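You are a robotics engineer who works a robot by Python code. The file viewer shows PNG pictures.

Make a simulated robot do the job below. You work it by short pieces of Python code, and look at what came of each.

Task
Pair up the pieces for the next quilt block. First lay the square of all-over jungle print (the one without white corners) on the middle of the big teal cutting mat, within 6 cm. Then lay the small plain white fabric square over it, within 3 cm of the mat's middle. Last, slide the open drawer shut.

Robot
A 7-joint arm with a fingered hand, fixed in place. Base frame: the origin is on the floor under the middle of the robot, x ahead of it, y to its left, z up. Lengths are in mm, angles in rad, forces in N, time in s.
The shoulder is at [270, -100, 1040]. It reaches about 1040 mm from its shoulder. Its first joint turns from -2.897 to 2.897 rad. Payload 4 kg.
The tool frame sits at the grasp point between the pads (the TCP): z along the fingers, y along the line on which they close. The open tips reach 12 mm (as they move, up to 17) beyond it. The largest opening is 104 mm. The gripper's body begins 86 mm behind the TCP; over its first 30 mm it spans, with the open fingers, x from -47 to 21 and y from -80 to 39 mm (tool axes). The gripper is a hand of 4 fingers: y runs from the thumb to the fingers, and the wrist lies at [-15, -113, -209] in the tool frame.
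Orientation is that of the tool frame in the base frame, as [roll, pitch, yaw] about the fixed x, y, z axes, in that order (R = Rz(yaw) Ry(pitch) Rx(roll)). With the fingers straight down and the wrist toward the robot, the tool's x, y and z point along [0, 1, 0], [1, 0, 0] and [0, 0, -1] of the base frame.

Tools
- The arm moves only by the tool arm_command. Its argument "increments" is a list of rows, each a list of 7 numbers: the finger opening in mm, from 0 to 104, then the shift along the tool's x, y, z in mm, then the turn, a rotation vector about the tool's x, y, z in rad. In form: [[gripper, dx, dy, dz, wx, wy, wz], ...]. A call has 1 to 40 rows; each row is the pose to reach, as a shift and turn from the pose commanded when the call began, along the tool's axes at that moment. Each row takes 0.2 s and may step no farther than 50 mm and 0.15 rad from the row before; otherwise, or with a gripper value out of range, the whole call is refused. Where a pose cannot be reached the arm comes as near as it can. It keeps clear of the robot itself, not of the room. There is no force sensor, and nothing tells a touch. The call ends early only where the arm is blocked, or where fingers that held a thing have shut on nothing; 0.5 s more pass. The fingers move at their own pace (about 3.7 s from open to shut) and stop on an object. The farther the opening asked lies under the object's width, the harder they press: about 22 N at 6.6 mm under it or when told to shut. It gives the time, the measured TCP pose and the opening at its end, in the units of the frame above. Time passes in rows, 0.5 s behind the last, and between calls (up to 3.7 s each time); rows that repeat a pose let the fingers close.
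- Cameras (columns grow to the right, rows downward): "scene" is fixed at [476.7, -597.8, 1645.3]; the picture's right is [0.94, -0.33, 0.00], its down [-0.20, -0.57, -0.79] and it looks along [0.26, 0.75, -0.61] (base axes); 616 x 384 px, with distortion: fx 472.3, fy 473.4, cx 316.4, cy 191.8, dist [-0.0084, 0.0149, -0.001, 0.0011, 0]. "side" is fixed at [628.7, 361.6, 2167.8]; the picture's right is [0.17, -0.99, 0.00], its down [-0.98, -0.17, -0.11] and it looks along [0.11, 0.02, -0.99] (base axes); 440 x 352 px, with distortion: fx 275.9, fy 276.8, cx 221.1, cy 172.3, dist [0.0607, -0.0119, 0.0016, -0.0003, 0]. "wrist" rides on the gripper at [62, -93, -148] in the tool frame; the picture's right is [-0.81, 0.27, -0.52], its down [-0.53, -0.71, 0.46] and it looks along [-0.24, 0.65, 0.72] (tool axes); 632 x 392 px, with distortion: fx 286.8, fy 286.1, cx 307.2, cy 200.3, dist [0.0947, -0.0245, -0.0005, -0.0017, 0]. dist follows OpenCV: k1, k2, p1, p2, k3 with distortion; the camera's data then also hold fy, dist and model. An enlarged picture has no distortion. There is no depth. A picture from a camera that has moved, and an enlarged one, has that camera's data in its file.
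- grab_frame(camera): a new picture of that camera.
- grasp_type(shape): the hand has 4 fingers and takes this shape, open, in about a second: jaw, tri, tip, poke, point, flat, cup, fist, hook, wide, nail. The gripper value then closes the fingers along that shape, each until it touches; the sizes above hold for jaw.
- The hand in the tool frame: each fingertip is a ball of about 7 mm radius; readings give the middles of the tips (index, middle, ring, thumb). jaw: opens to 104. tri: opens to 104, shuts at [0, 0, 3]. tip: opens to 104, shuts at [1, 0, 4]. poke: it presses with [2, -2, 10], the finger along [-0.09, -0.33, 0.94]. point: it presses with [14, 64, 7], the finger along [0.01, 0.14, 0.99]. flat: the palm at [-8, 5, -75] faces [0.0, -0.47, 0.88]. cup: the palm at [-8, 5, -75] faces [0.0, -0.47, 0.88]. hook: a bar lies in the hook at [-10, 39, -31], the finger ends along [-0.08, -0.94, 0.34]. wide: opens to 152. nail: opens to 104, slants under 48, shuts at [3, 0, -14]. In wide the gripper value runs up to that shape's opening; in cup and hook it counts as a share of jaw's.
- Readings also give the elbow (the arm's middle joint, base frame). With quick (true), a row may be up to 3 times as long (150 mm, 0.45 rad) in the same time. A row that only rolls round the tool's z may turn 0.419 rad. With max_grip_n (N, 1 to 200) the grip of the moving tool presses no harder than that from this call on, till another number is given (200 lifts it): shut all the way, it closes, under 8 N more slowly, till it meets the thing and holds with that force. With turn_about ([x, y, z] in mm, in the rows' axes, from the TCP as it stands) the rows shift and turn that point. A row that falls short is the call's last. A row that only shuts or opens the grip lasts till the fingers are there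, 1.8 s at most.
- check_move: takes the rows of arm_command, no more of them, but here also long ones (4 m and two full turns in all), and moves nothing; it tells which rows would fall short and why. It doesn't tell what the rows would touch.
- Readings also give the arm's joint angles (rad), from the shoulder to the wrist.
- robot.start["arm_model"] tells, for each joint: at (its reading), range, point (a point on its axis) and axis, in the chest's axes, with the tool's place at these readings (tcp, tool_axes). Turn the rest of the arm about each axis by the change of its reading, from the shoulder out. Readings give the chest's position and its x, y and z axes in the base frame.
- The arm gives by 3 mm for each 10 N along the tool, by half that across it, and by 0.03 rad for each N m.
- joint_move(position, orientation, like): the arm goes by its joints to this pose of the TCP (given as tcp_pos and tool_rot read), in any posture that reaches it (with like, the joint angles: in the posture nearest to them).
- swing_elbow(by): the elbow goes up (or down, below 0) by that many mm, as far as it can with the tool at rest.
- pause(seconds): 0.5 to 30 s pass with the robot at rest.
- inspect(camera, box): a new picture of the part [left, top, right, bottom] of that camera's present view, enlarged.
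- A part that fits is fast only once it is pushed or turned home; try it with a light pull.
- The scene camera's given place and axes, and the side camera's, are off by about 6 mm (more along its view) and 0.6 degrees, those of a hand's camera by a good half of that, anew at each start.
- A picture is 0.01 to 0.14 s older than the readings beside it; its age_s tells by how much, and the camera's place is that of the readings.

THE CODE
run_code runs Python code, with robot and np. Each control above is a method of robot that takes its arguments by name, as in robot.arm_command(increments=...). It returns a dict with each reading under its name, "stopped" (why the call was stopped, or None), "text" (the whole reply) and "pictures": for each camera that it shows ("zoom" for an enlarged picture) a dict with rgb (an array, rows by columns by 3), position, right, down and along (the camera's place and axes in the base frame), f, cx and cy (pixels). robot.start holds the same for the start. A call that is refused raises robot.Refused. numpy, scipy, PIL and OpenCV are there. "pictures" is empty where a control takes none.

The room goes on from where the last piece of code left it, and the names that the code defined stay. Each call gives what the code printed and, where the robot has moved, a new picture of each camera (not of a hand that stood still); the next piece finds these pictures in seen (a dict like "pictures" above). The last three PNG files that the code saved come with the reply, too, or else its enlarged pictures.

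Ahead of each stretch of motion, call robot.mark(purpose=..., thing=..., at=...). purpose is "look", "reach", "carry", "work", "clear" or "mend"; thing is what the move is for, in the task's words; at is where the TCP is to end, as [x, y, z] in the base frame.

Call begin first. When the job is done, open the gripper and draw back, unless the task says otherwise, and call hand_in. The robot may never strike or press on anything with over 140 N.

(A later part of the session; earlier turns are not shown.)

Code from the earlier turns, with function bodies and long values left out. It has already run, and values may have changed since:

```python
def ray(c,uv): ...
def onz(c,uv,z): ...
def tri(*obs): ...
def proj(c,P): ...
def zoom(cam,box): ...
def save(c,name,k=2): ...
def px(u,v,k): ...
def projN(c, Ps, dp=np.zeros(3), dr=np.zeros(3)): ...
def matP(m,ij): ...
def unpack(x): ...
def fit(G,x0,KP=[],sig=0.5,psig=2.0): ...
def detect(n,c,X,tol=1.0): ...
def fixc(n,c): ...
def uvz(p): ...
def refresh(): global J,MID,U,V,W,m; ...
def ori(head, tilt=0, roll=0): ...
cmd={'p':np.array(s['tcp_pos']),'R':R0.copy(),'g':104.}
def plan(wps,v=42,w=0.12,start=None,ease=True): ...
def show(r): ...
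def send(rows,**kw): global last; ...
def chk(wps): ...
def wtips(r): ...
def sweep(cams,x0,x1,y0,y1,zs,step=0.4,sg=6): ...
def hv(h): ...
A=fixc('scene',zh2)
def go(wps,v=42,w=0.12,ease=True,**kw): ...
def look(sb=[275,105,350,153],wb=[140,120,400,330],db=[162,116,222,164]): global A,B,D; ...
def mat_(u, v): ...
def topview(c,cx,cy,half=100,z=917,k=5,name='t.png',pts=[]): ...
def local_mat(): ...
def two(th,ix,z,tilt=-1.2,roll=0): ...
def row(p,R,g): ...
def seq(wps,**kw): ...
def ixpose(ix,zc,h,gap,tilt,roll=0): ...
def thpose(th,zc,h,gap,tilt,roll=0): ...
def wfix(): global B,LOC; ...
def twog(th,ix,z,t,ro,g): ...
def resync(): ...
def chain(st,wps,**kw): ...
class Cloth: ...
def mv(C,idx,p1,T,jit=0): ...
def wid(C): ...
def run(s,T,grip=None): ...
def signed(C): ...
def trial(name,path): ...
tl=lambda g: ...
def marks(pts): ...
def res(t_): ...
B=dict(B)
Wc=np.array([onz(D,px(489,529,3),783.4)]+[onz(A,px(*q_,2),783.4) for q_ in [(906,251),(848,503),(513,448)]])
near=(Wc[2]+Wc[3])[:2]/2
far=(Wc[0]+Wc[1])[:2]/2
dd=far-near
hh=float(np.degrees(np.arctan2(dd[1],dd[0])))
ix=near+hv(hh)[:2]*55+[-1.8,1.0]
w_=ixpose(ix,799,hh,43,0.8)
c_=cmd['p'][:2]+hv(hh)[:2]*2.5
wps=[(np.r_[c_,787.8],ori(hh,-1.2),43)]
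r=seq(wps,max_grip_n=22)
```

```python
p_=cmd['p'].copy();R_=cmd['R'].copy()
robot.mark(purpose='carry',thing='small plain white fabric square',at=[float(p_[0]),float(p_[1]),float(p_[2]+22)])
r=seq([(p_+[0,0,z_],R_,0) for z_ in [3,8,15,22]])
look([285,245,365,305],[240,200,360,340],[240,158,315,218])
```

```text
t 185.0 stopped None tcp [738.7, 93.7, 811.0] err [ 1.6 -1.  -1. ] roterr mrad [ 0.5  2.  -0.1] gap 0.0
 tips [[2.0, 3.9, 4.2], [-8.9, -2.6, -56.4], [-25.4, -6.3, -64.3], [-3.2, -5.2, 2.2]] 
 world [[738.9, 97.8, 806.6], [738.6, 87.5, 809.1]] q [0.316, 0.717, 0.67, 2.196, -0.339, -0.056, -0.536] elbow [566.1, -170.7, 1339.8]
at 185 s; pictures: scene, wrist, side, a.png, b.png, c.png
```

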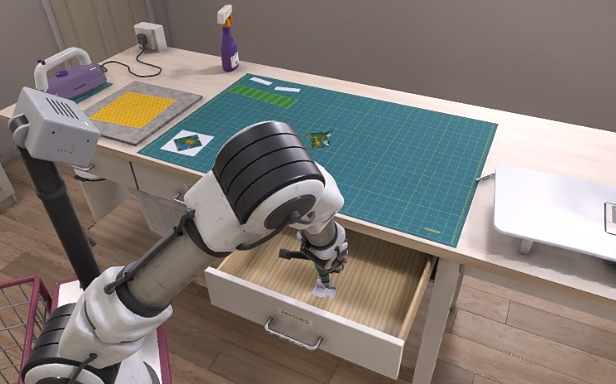

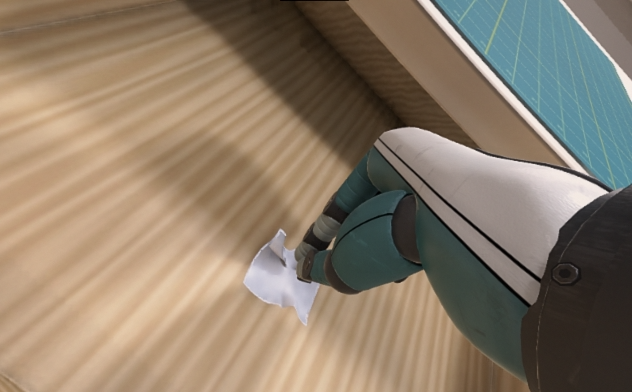

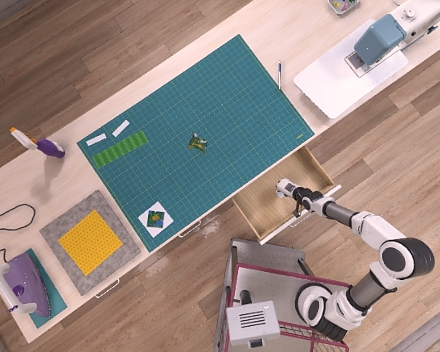

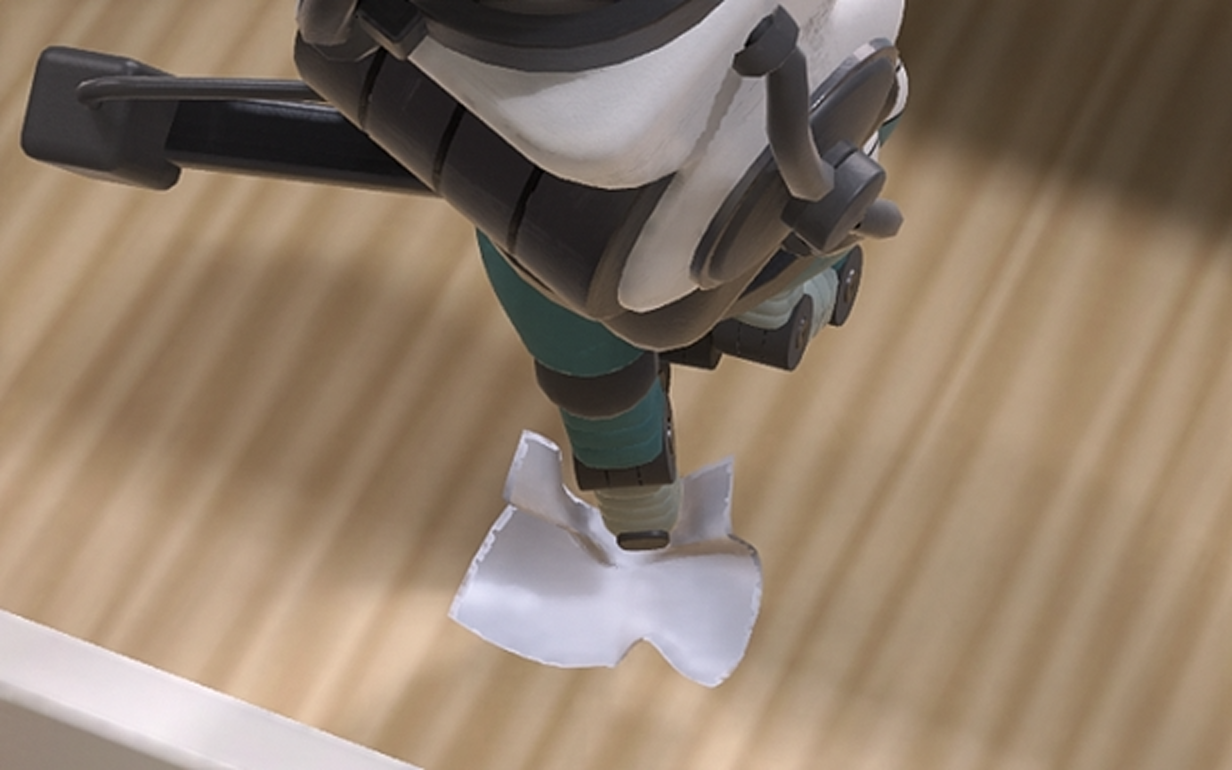

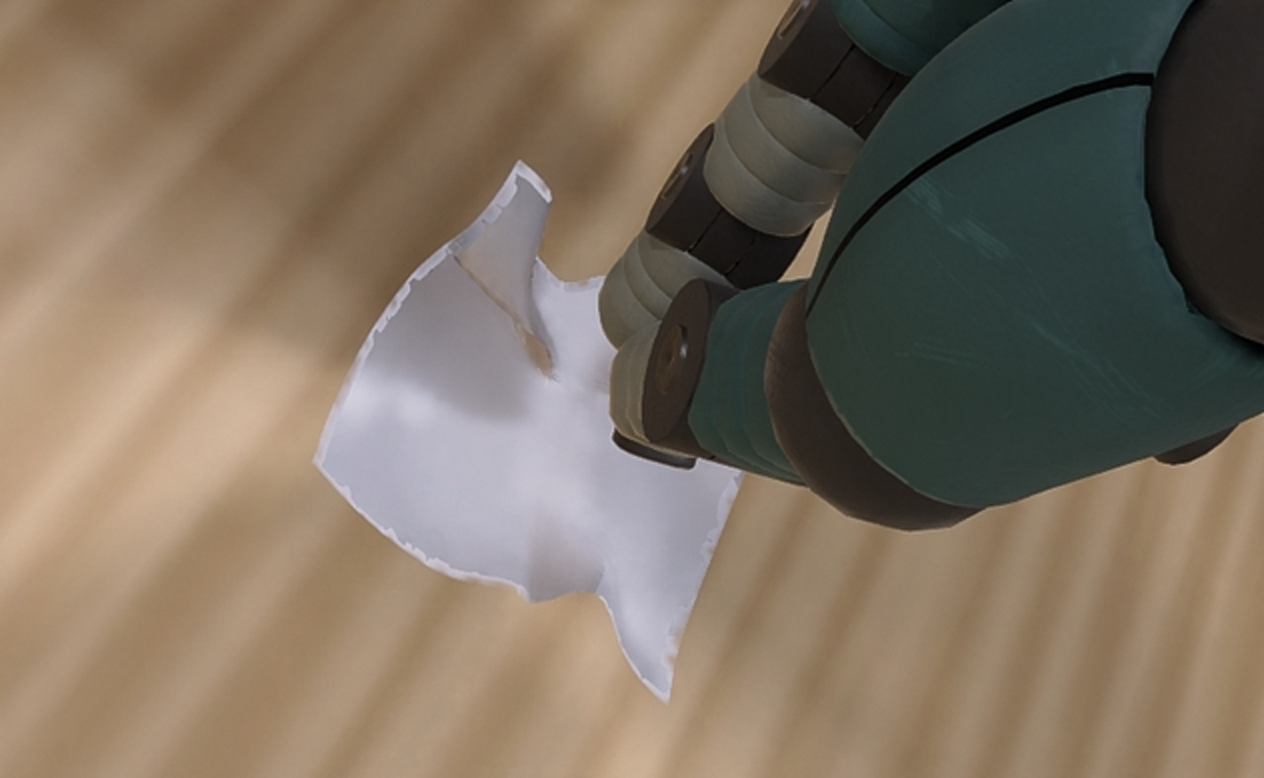

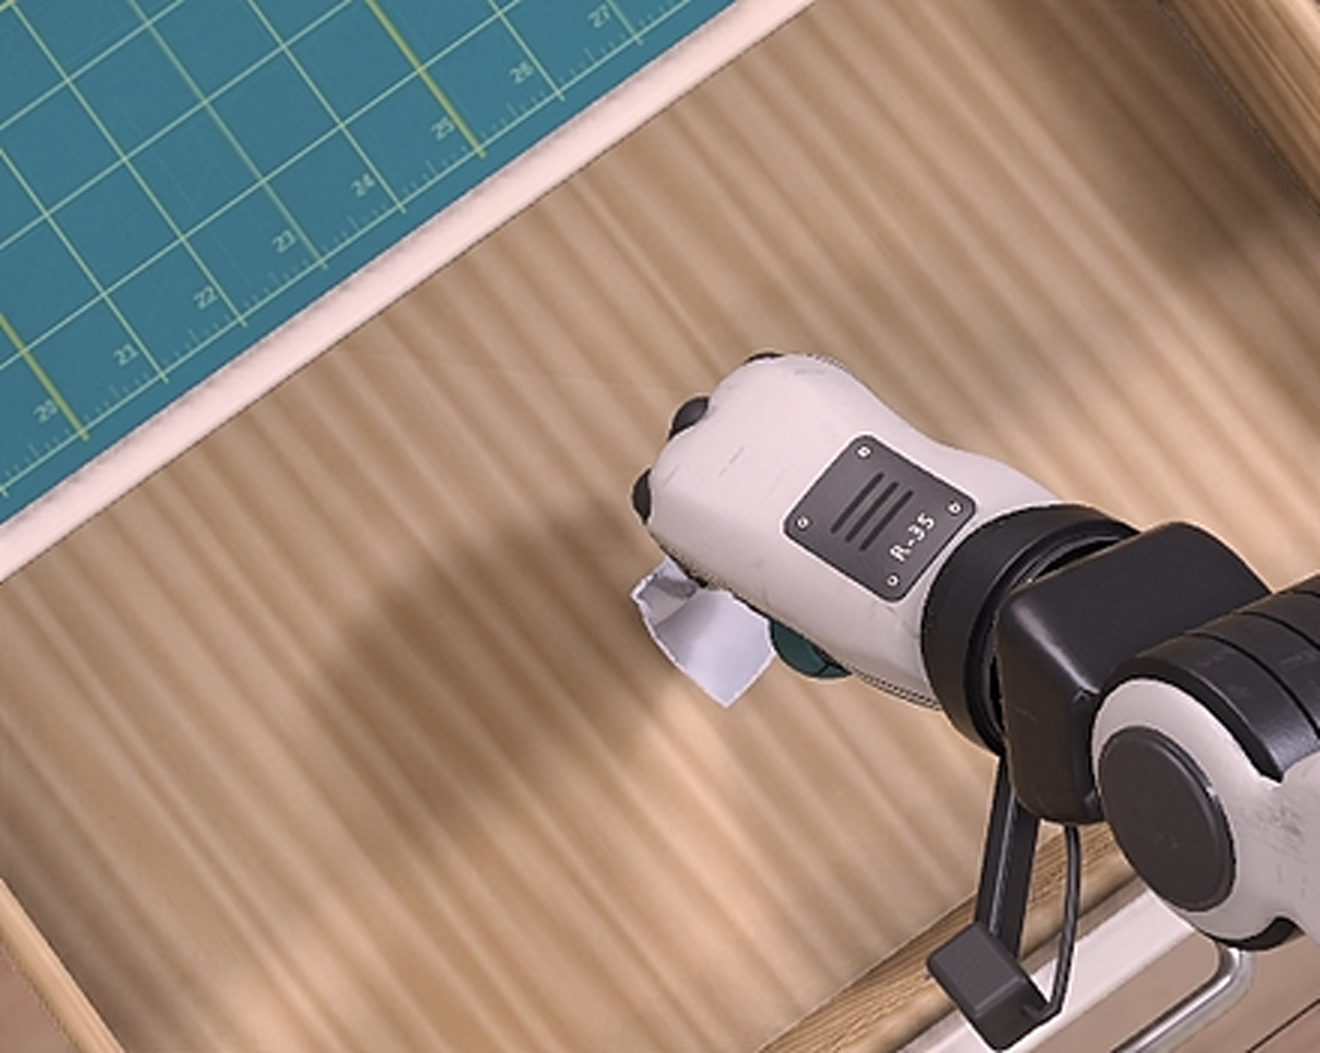

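```python
B=dict(B);B['position']=B['position']-np.array([0.7,2.1,-1.2])
for nm,pa,pb,pd in [('w1',(524,430),(521,159),(632,594)),('kink',(559,449),(551,199),None),('lcrease',(510,503),(452,247),None),('w4',(449,614),(314,461),(727,708)),('nk',(612,666),(531,602),None),('ruck',(642,638),(600,595),None),('w3',(712,687),(669,702),None),('creaseend',(613,565),(555,378),None),('k2',(562,483),(539,257),None)]:
    o_=[(A,px(*pa,2)),(B,px(*pb,2))];print(nm,tri(*o_),tri(o_[0],(D,px(*pd,3))) if pd else '')
s1=zoom('scene',[309,269,341,293]);S1=fixc('scene',s1);save(s1,'a.png',2)
```

```text
w1 (array([727.2, 116.6, 799.8]), [0.4, 0.4]) (array([726.7, 115.2, 801.1]), [0.3, 0.3])
kink (array([732.6, 112.8, 796.3]), [0.2, 0.2]) 
lcrease (array([721.5, 108.8, 790. ]), [0.3, 0.3]) 
w4 (array([700.8,  84.3, 794.1]), [0.0, 0.0]) (array([700.4,  83.1, 795.5]), [0.0, 0.0])
nk (array([726.4,  67.2, 788.9]), [0.4, 0.4]) 
ruck (array([731.9,  66.5, 795.3]), [0.4, 0.4]) 
w3 (array([740.7,  54.2, 792. ]), [0.4, 0.4]) 
creaseend (array([736.3,  93.4, 783.8]), [0.4, 0.4]) 
k2 (array([730.7, 106. , 794.9]), [0.2, 0.2])
at 185 s; pictures: a.png
```

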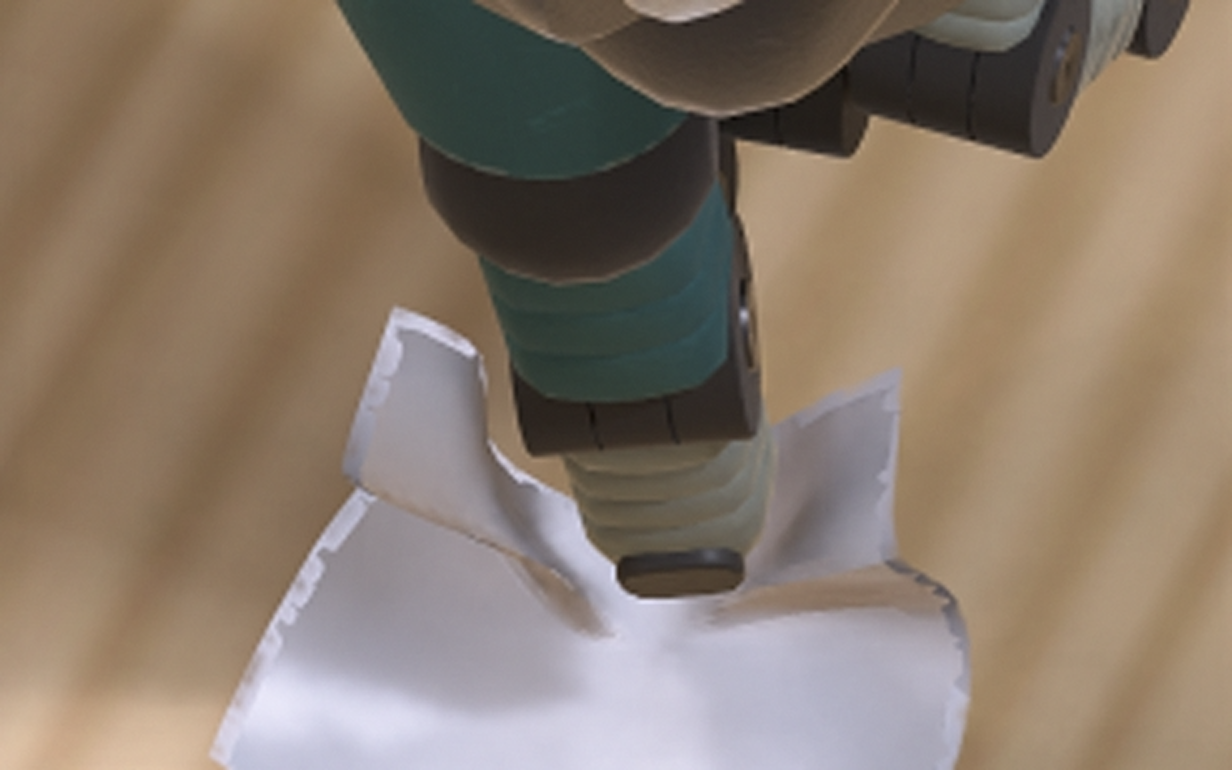

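```python
hh=10;ix=np.array([731,89])+[-2,1]
w_=ixpose(ix,812,hh,31,-2)
robot.mark(purpose='mend',thing='small plain white fabric square',at=[float(x) for x in w_[0]])
r=go([w_],v=10,w=0.135)
look([280,250,360,310],[170,130,430,390],[240,158,315,218]);B=dict(B);B['position']=B['position']-np.array([0.7,2.1,-1.2])
marks([np.r_[t_[:2],783.4] for t_ in wtips(r)[[3,0]]]+[np.array([700.8,84.3,794.1]),np.array([700.8,84.3,783.4])])
```

```text
t 187.7 stopped None tcp [707.6, 86.4, 817.9] err [0.3 0.2 1.6] roterr mrad [4.7 2.  0.3] gap 30.9
 tips [[0.6, 23.2, 3.6], [-9.9, -4.0, -46.6], [-25.0, -7.3, -54.1], [-0.2, -23.7, 2.7]] 
 world [[730.2, 91.0, 813.4], [684.2, 82.1, 816.1]] q [-0.305, 0.52, 0.14, 2.396, 0.508, -0.419, -0.302] elbow [502.9, -20.1, 1388.0]
at 188 s; pictures: scene, wrist, side, c.png, a.png, b.png
```

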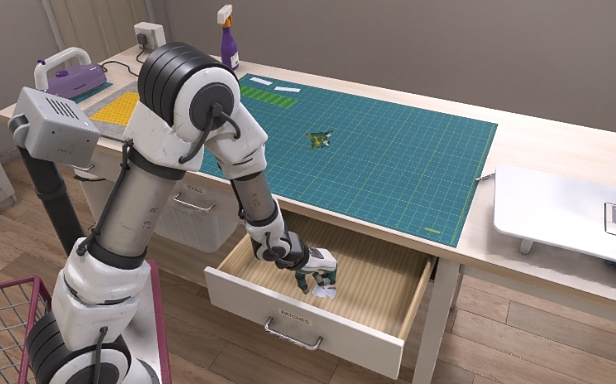

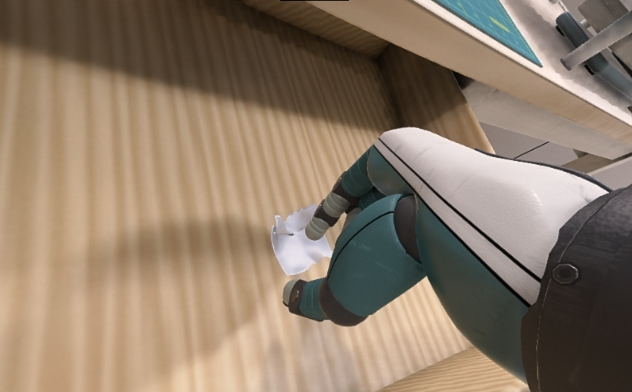

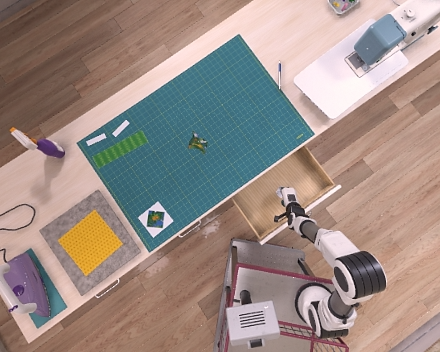

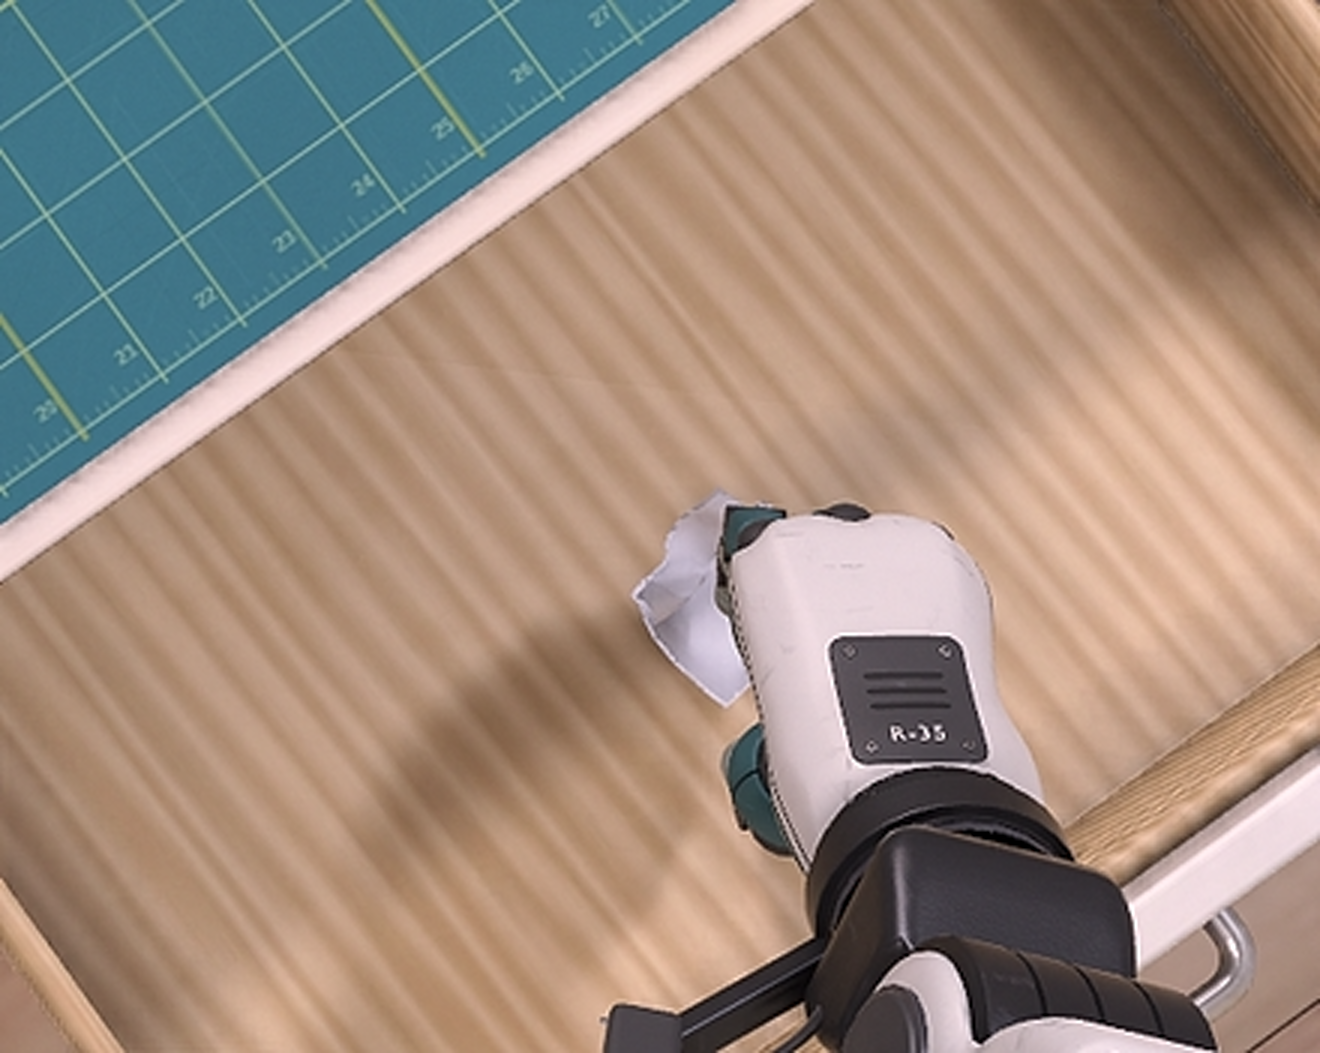

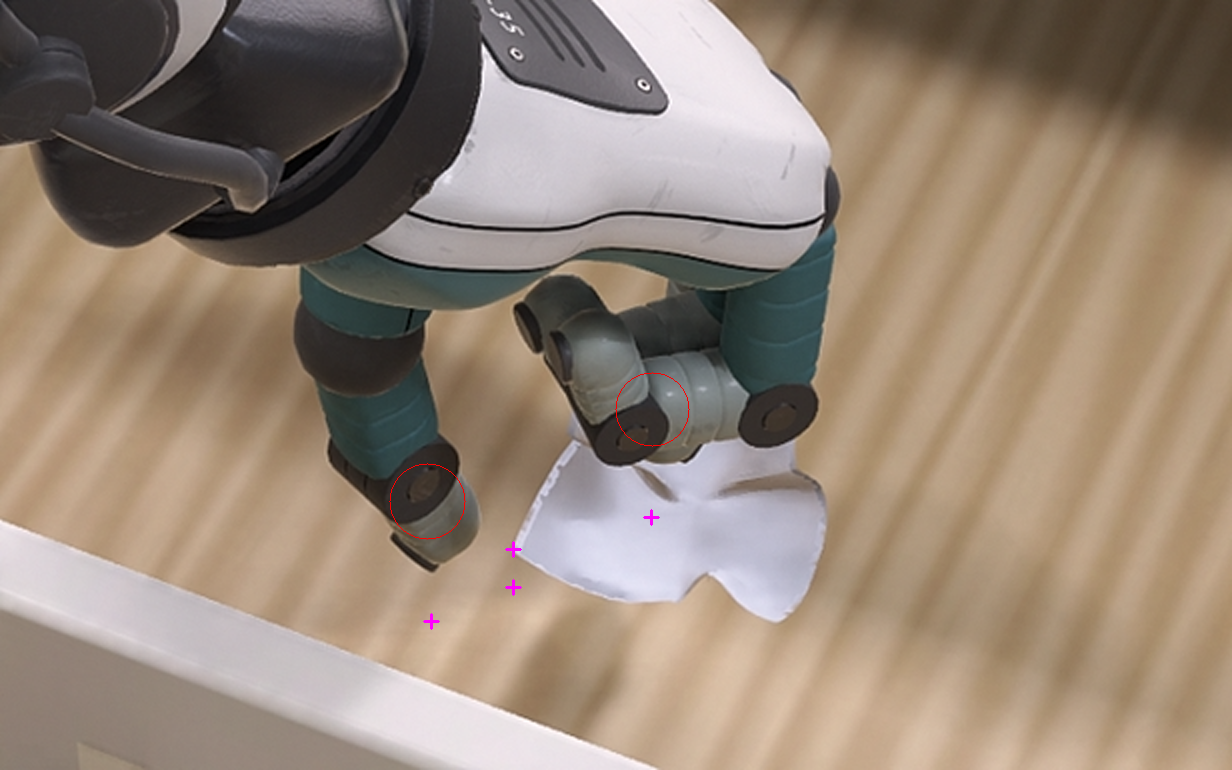

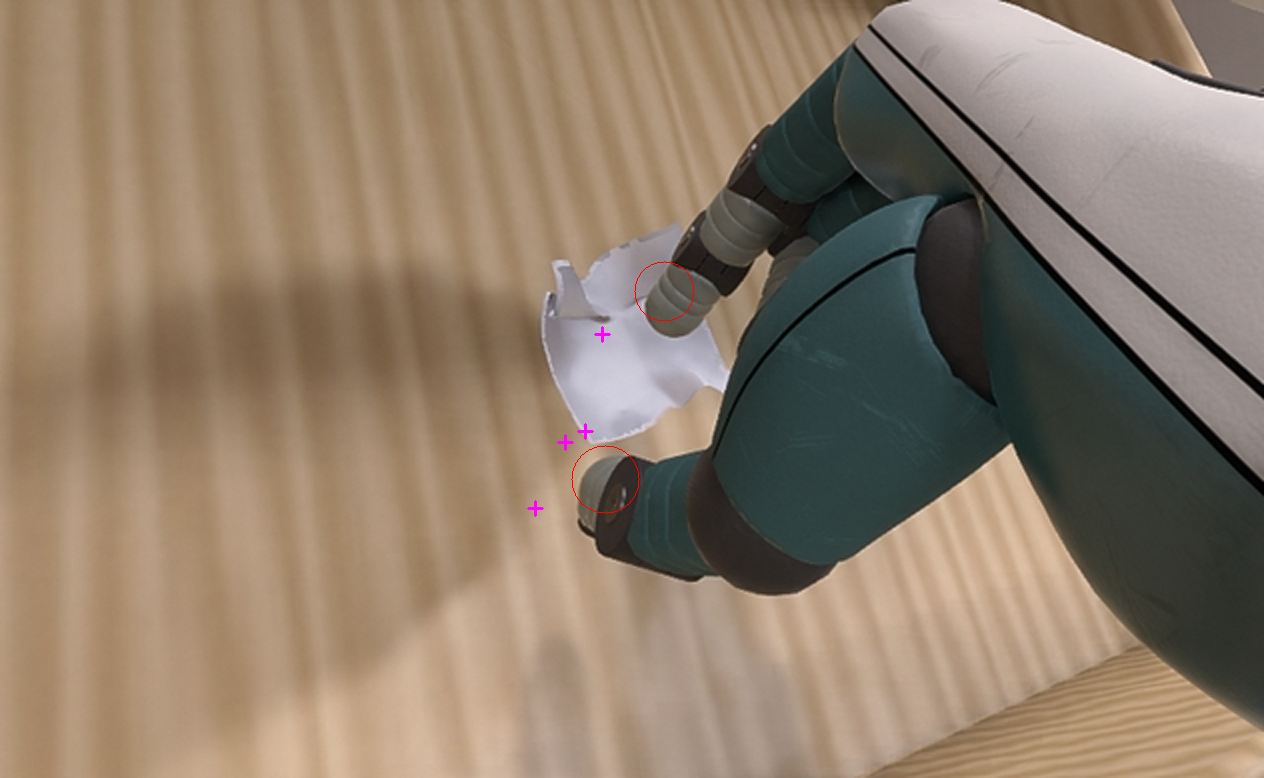

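```python
ix=ix+np.array([0.5,0.7])
wps=[ixpose(ix,z_,hh,31,-1.8) for z_ in [806,798,792.5,789.5]]
robot.mark(purpose='reach',thing='small plain white fabric square',at=[float(x) for x in wps[-1][0]])
r=seq(wps,max_grip_n=7)
look([298,270,342,300],[240,200,360,340],[258,176,298,208])
```

```text
t 188.8 stopped None tcp [709.3, 87.1, 795.4] err [1.5 0.2 1.7] roterr mrad [-6.8  3.   1.2] gap 31.1
 tips [[-0.1, 21.5, 4.2], [-9.9, -4.0, -46.6], [-25.0, -7.3, -54.1], [-0.2, -23.7, 2.7]] 
 world [[730.4, 90.7, 790.7], [685.9, 82.8, 793.3]] q [-0.283, 0.586, 0.168, 2.396, 0.464, -0.499, -0.264] elbow [527.7, -19.6, 1371.4]
at 189 s; pictures: scene, wrist, side, a.png, b.png, c.png
```

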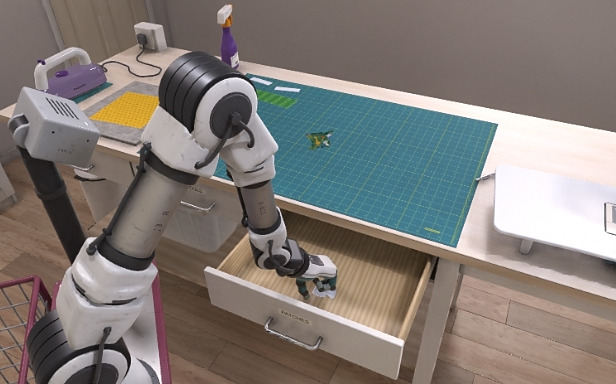

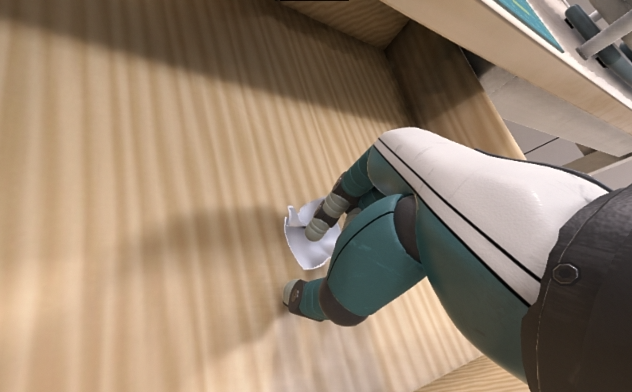

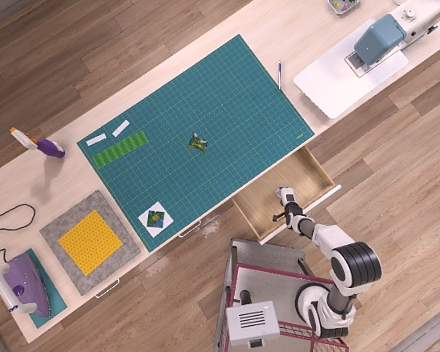

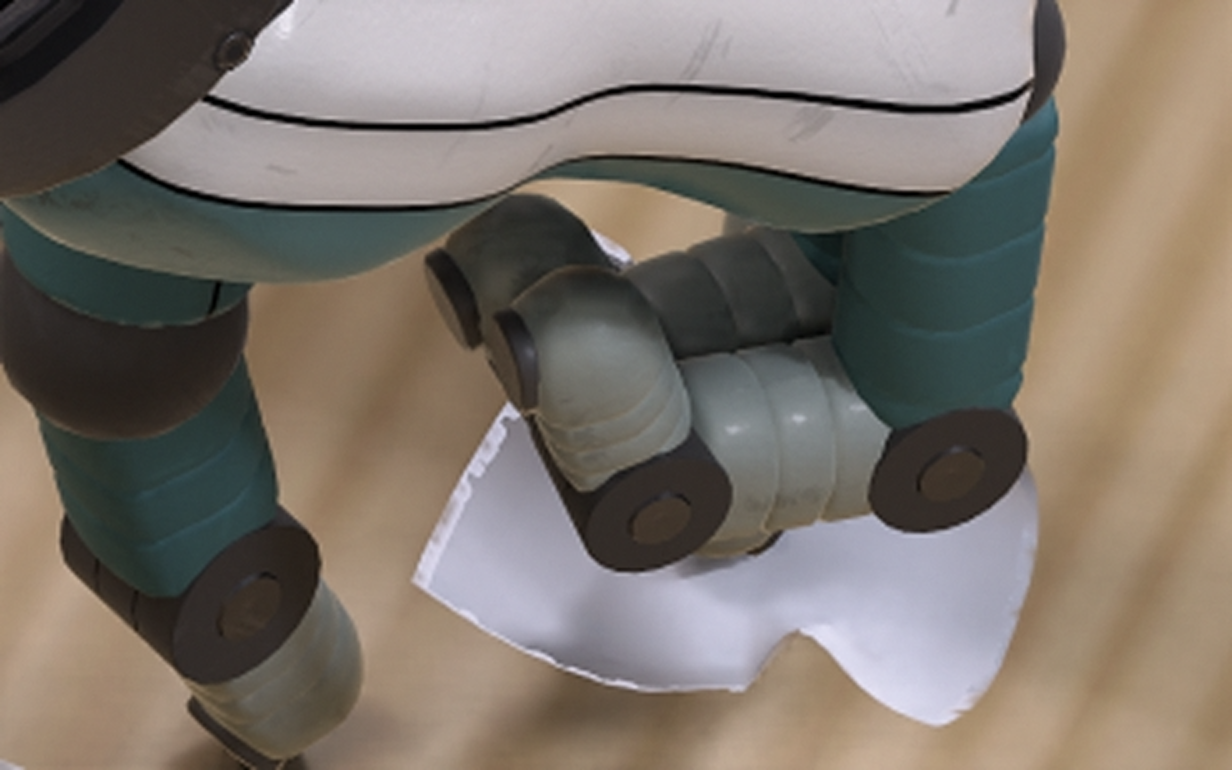

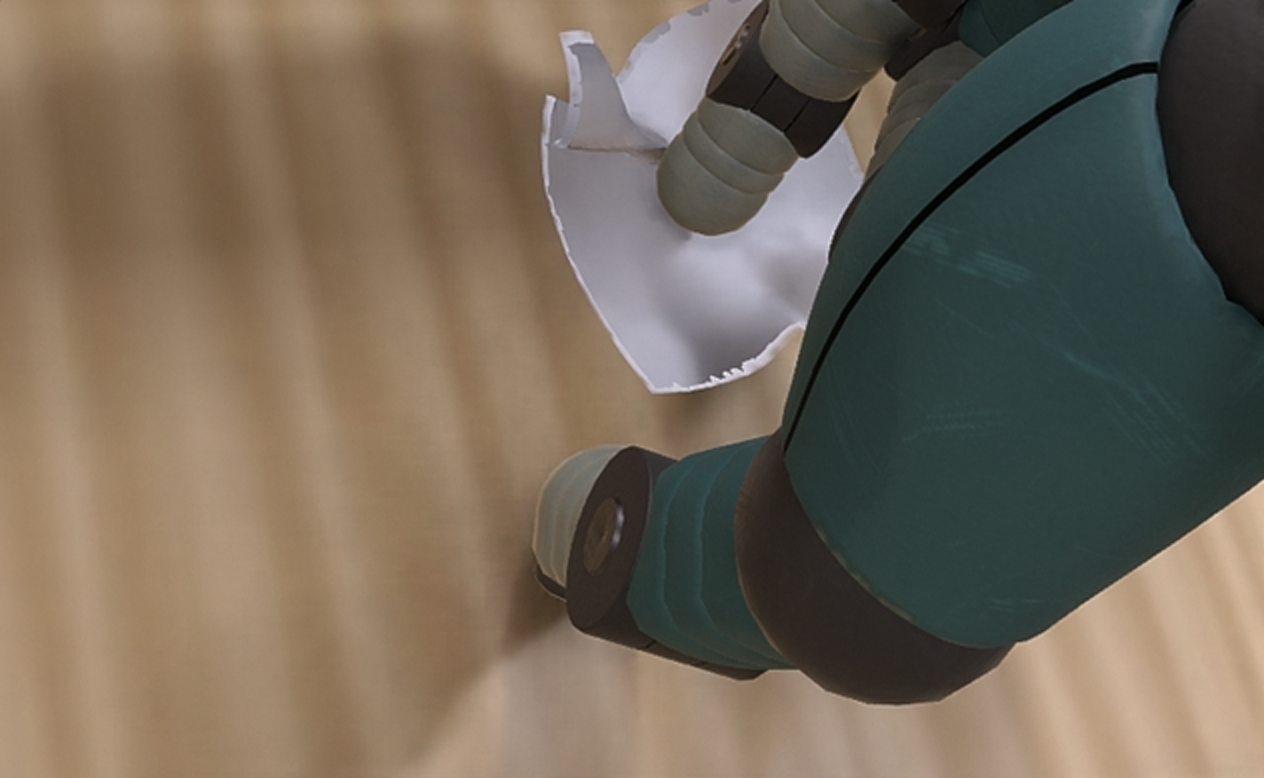

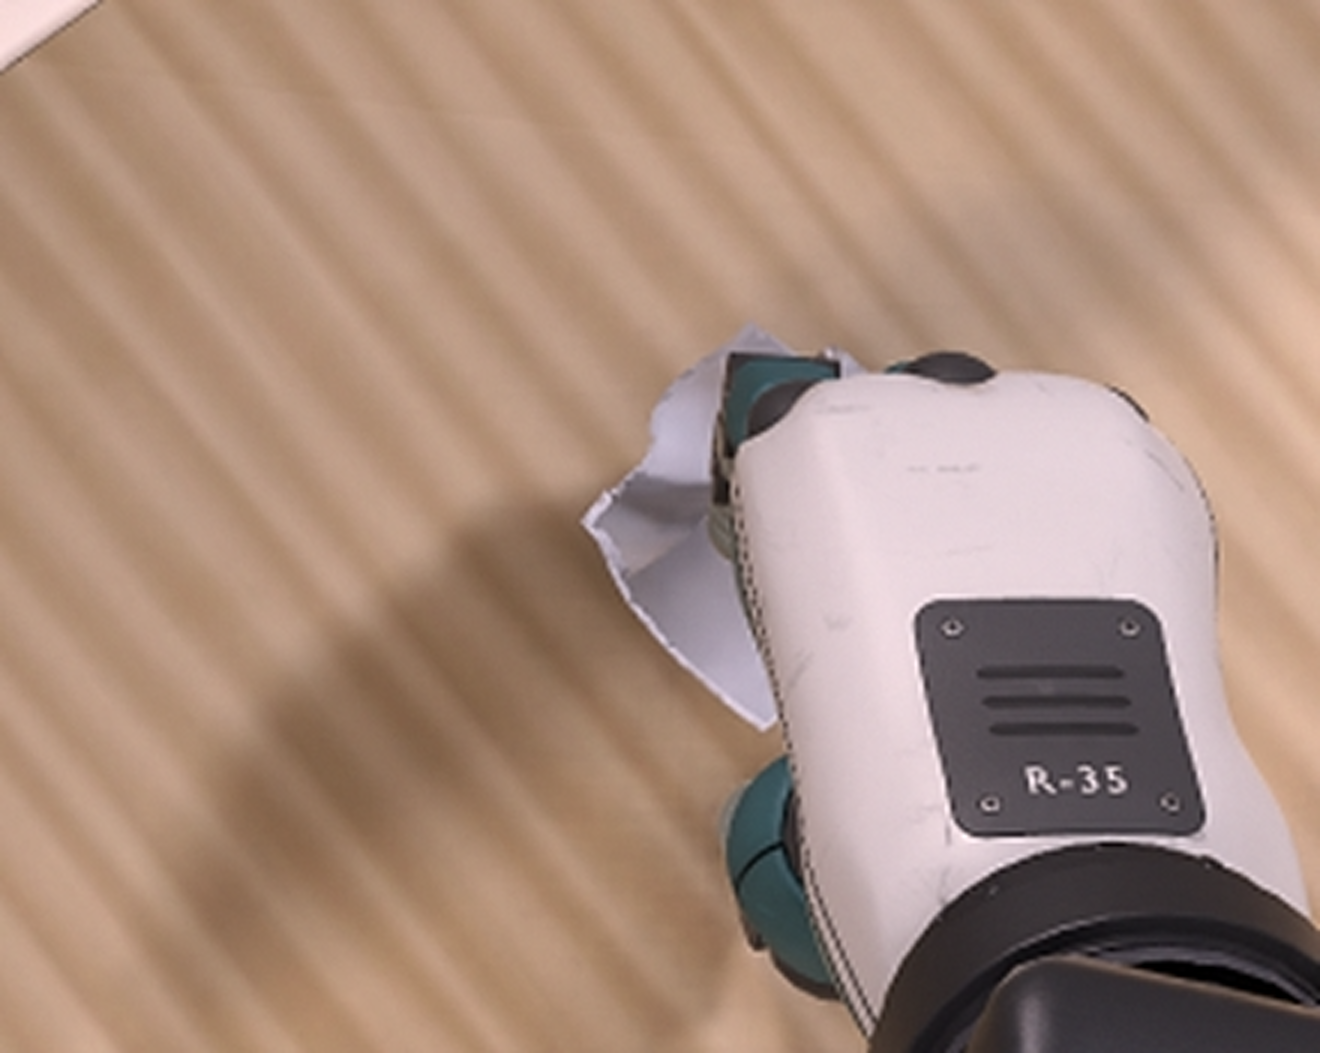

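```python
print(tri((A,px(412,581,2)),(D,px(765,730,3))))
wps=[]
for g in [27,23,19,15,11,7,0]:
    p_,R_,_=ixpose(ix,789,hh,max(g,4),-1.8);wps.append((p_,R_,g))
r=seq(wps,max_grip_n=7)
look([298,270,342,300],[240,200,360,340],[258,176,298,208])
print(robot.check_move(increments=[[0,0,0,0,0,0,0]])['text'])
```

```text
(array([700.9,  83.4, 795.7]), [0.2, 0.2])
t 190.7 stopped None tcp [720.6, 89.8, 792.9] err [-0.4  0.6  0.1] roterr mrad [-2.8  2.   0.3] gap 11.2
 tips [[1.6, 5.9, 1.7], [-8.8, -3.0, -59.3], [-25.6, -5.4, -65.8], [1.1, -8.5, 0.3]] 
 world [[726.1, 92.4, 791.0], [712.0, 89.4, 792.8]] q [-0.286, 0.6, 0.154, 2.36, 0.469, -0.471, -0.276] elbow [528.5, -17.4, 1367.4]
every row is in reach
fingertips at the last pose, as now bent (base frame): [[727.0, 92.0, 790.0], [722.0, 81.0, 851.0], [723.0, 64.0, 858.0], [714.0, 89.0, 791.0]]
at 193 s; pictures: scene, wrist, side, a.png, b.png, c.png
```

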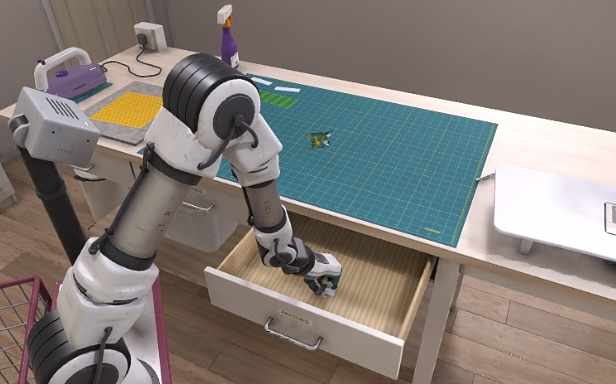

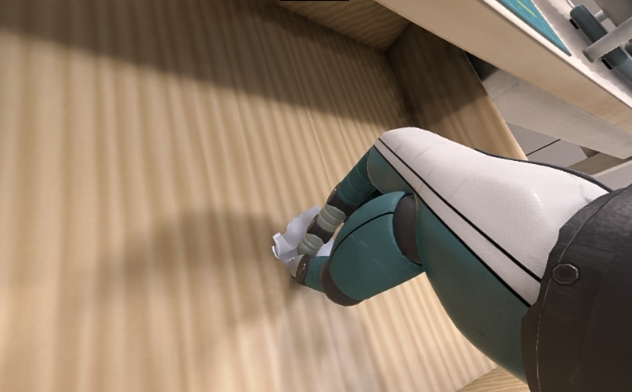

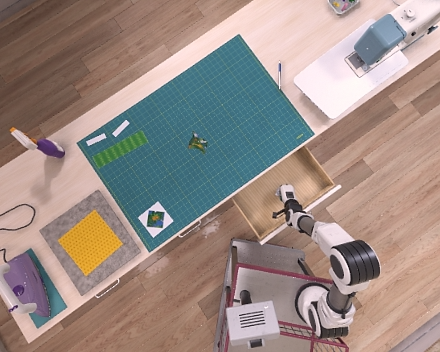

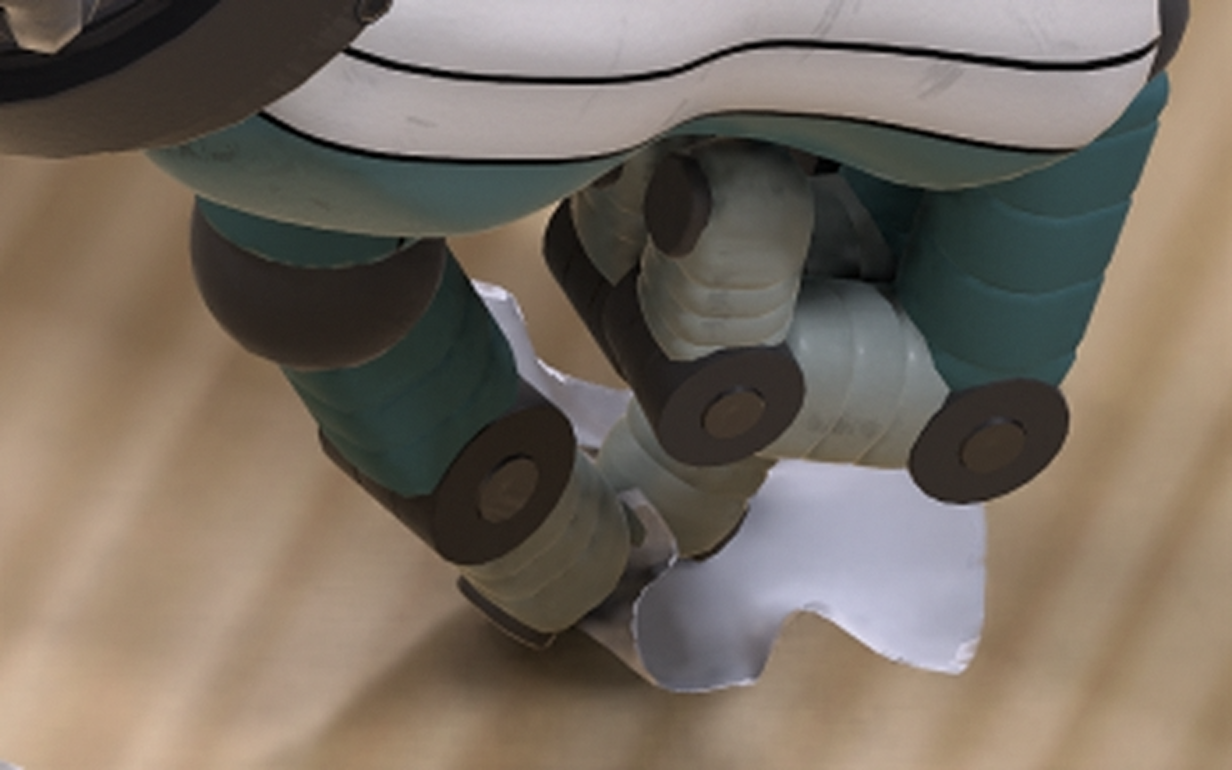

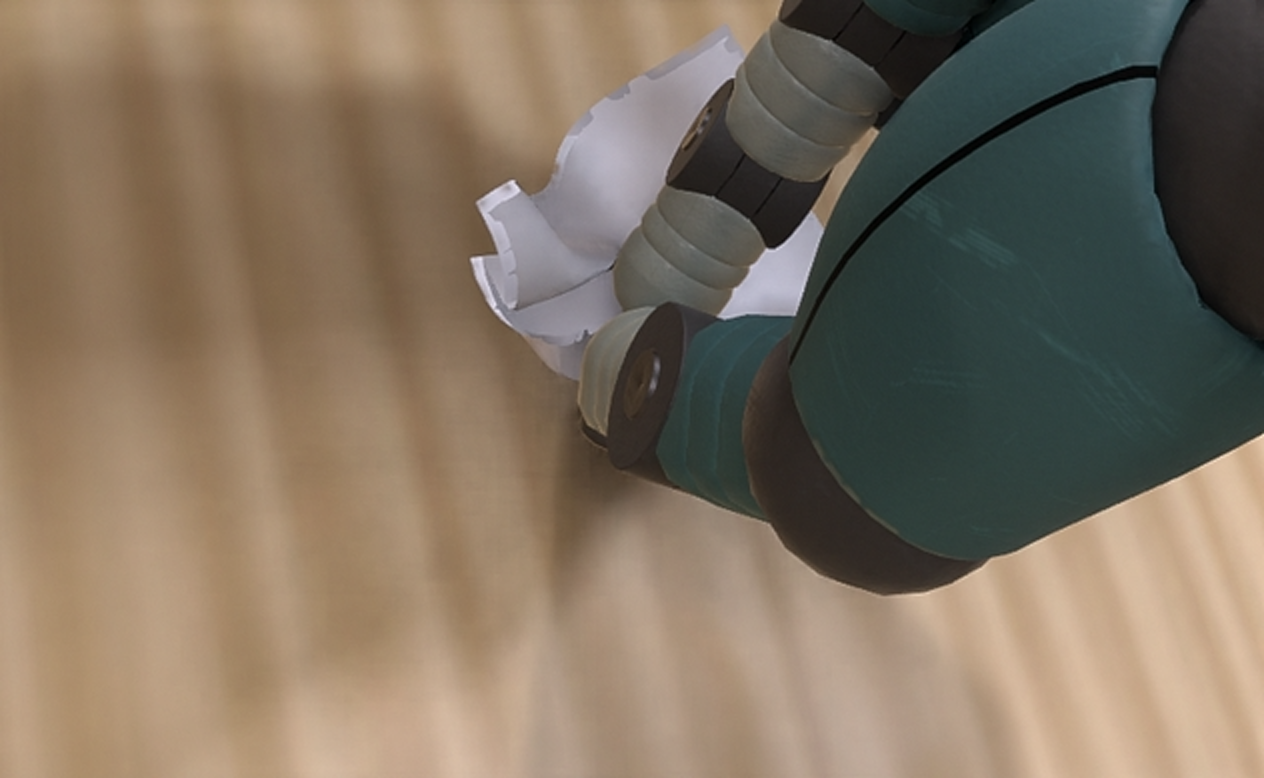

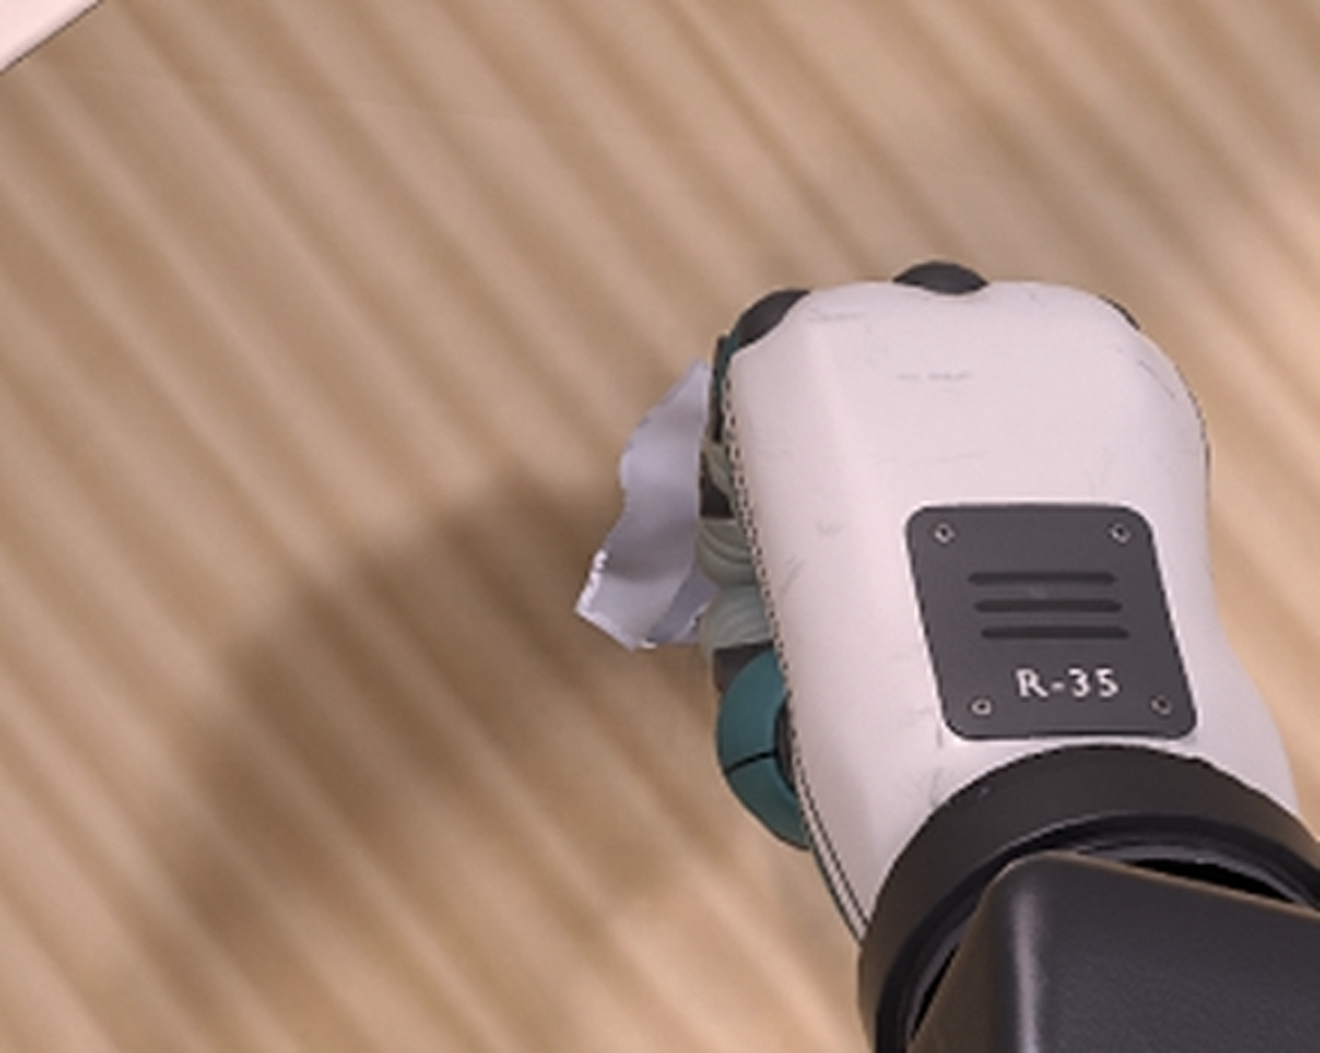

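```python
p_=cmd['p'].copy();R_=cmd['R'].copy()
robot.mark(purpose='carry',thing='small plain white fabric square',at=[725,95,865])
r=seq([(p_+[0,0,z_],R_,0) for z_ in [4,11,20,31]]+[(p_+[1,1.5,45],ori(12,0),0),(p_+[2.5,3.5,60],ori(15,2),0),(p_+[4,6,72],ori(18,4),0)])
look([280,235,360,295],[200,180,400,380],[245,160,315,216])
```

```text
t 195.3 stopped None tcp [725.9, 94.8, 865.8] err [ 0.9 -0.4  1. ] roterr mrad [2.2 3.  0.2] gap 8.6
 tips [[1.6, 5.9, 1.7], [-8.8, -3.0, -59.3], [-25.6, -5.4, -65.8], [0.7, -6.9, 2.0]] 
 world [[731.1, 98.2, 864.5], [719.3, 93.4, 863.3]] q [-0.202, 0.424, 0.218, 2.402, 0.309, -0.412, -0.276] elbow [475.4, -49.8, 1410.7]
at 197 s; pictures: scene, wrist, side, a.png, b.png, c.png
```

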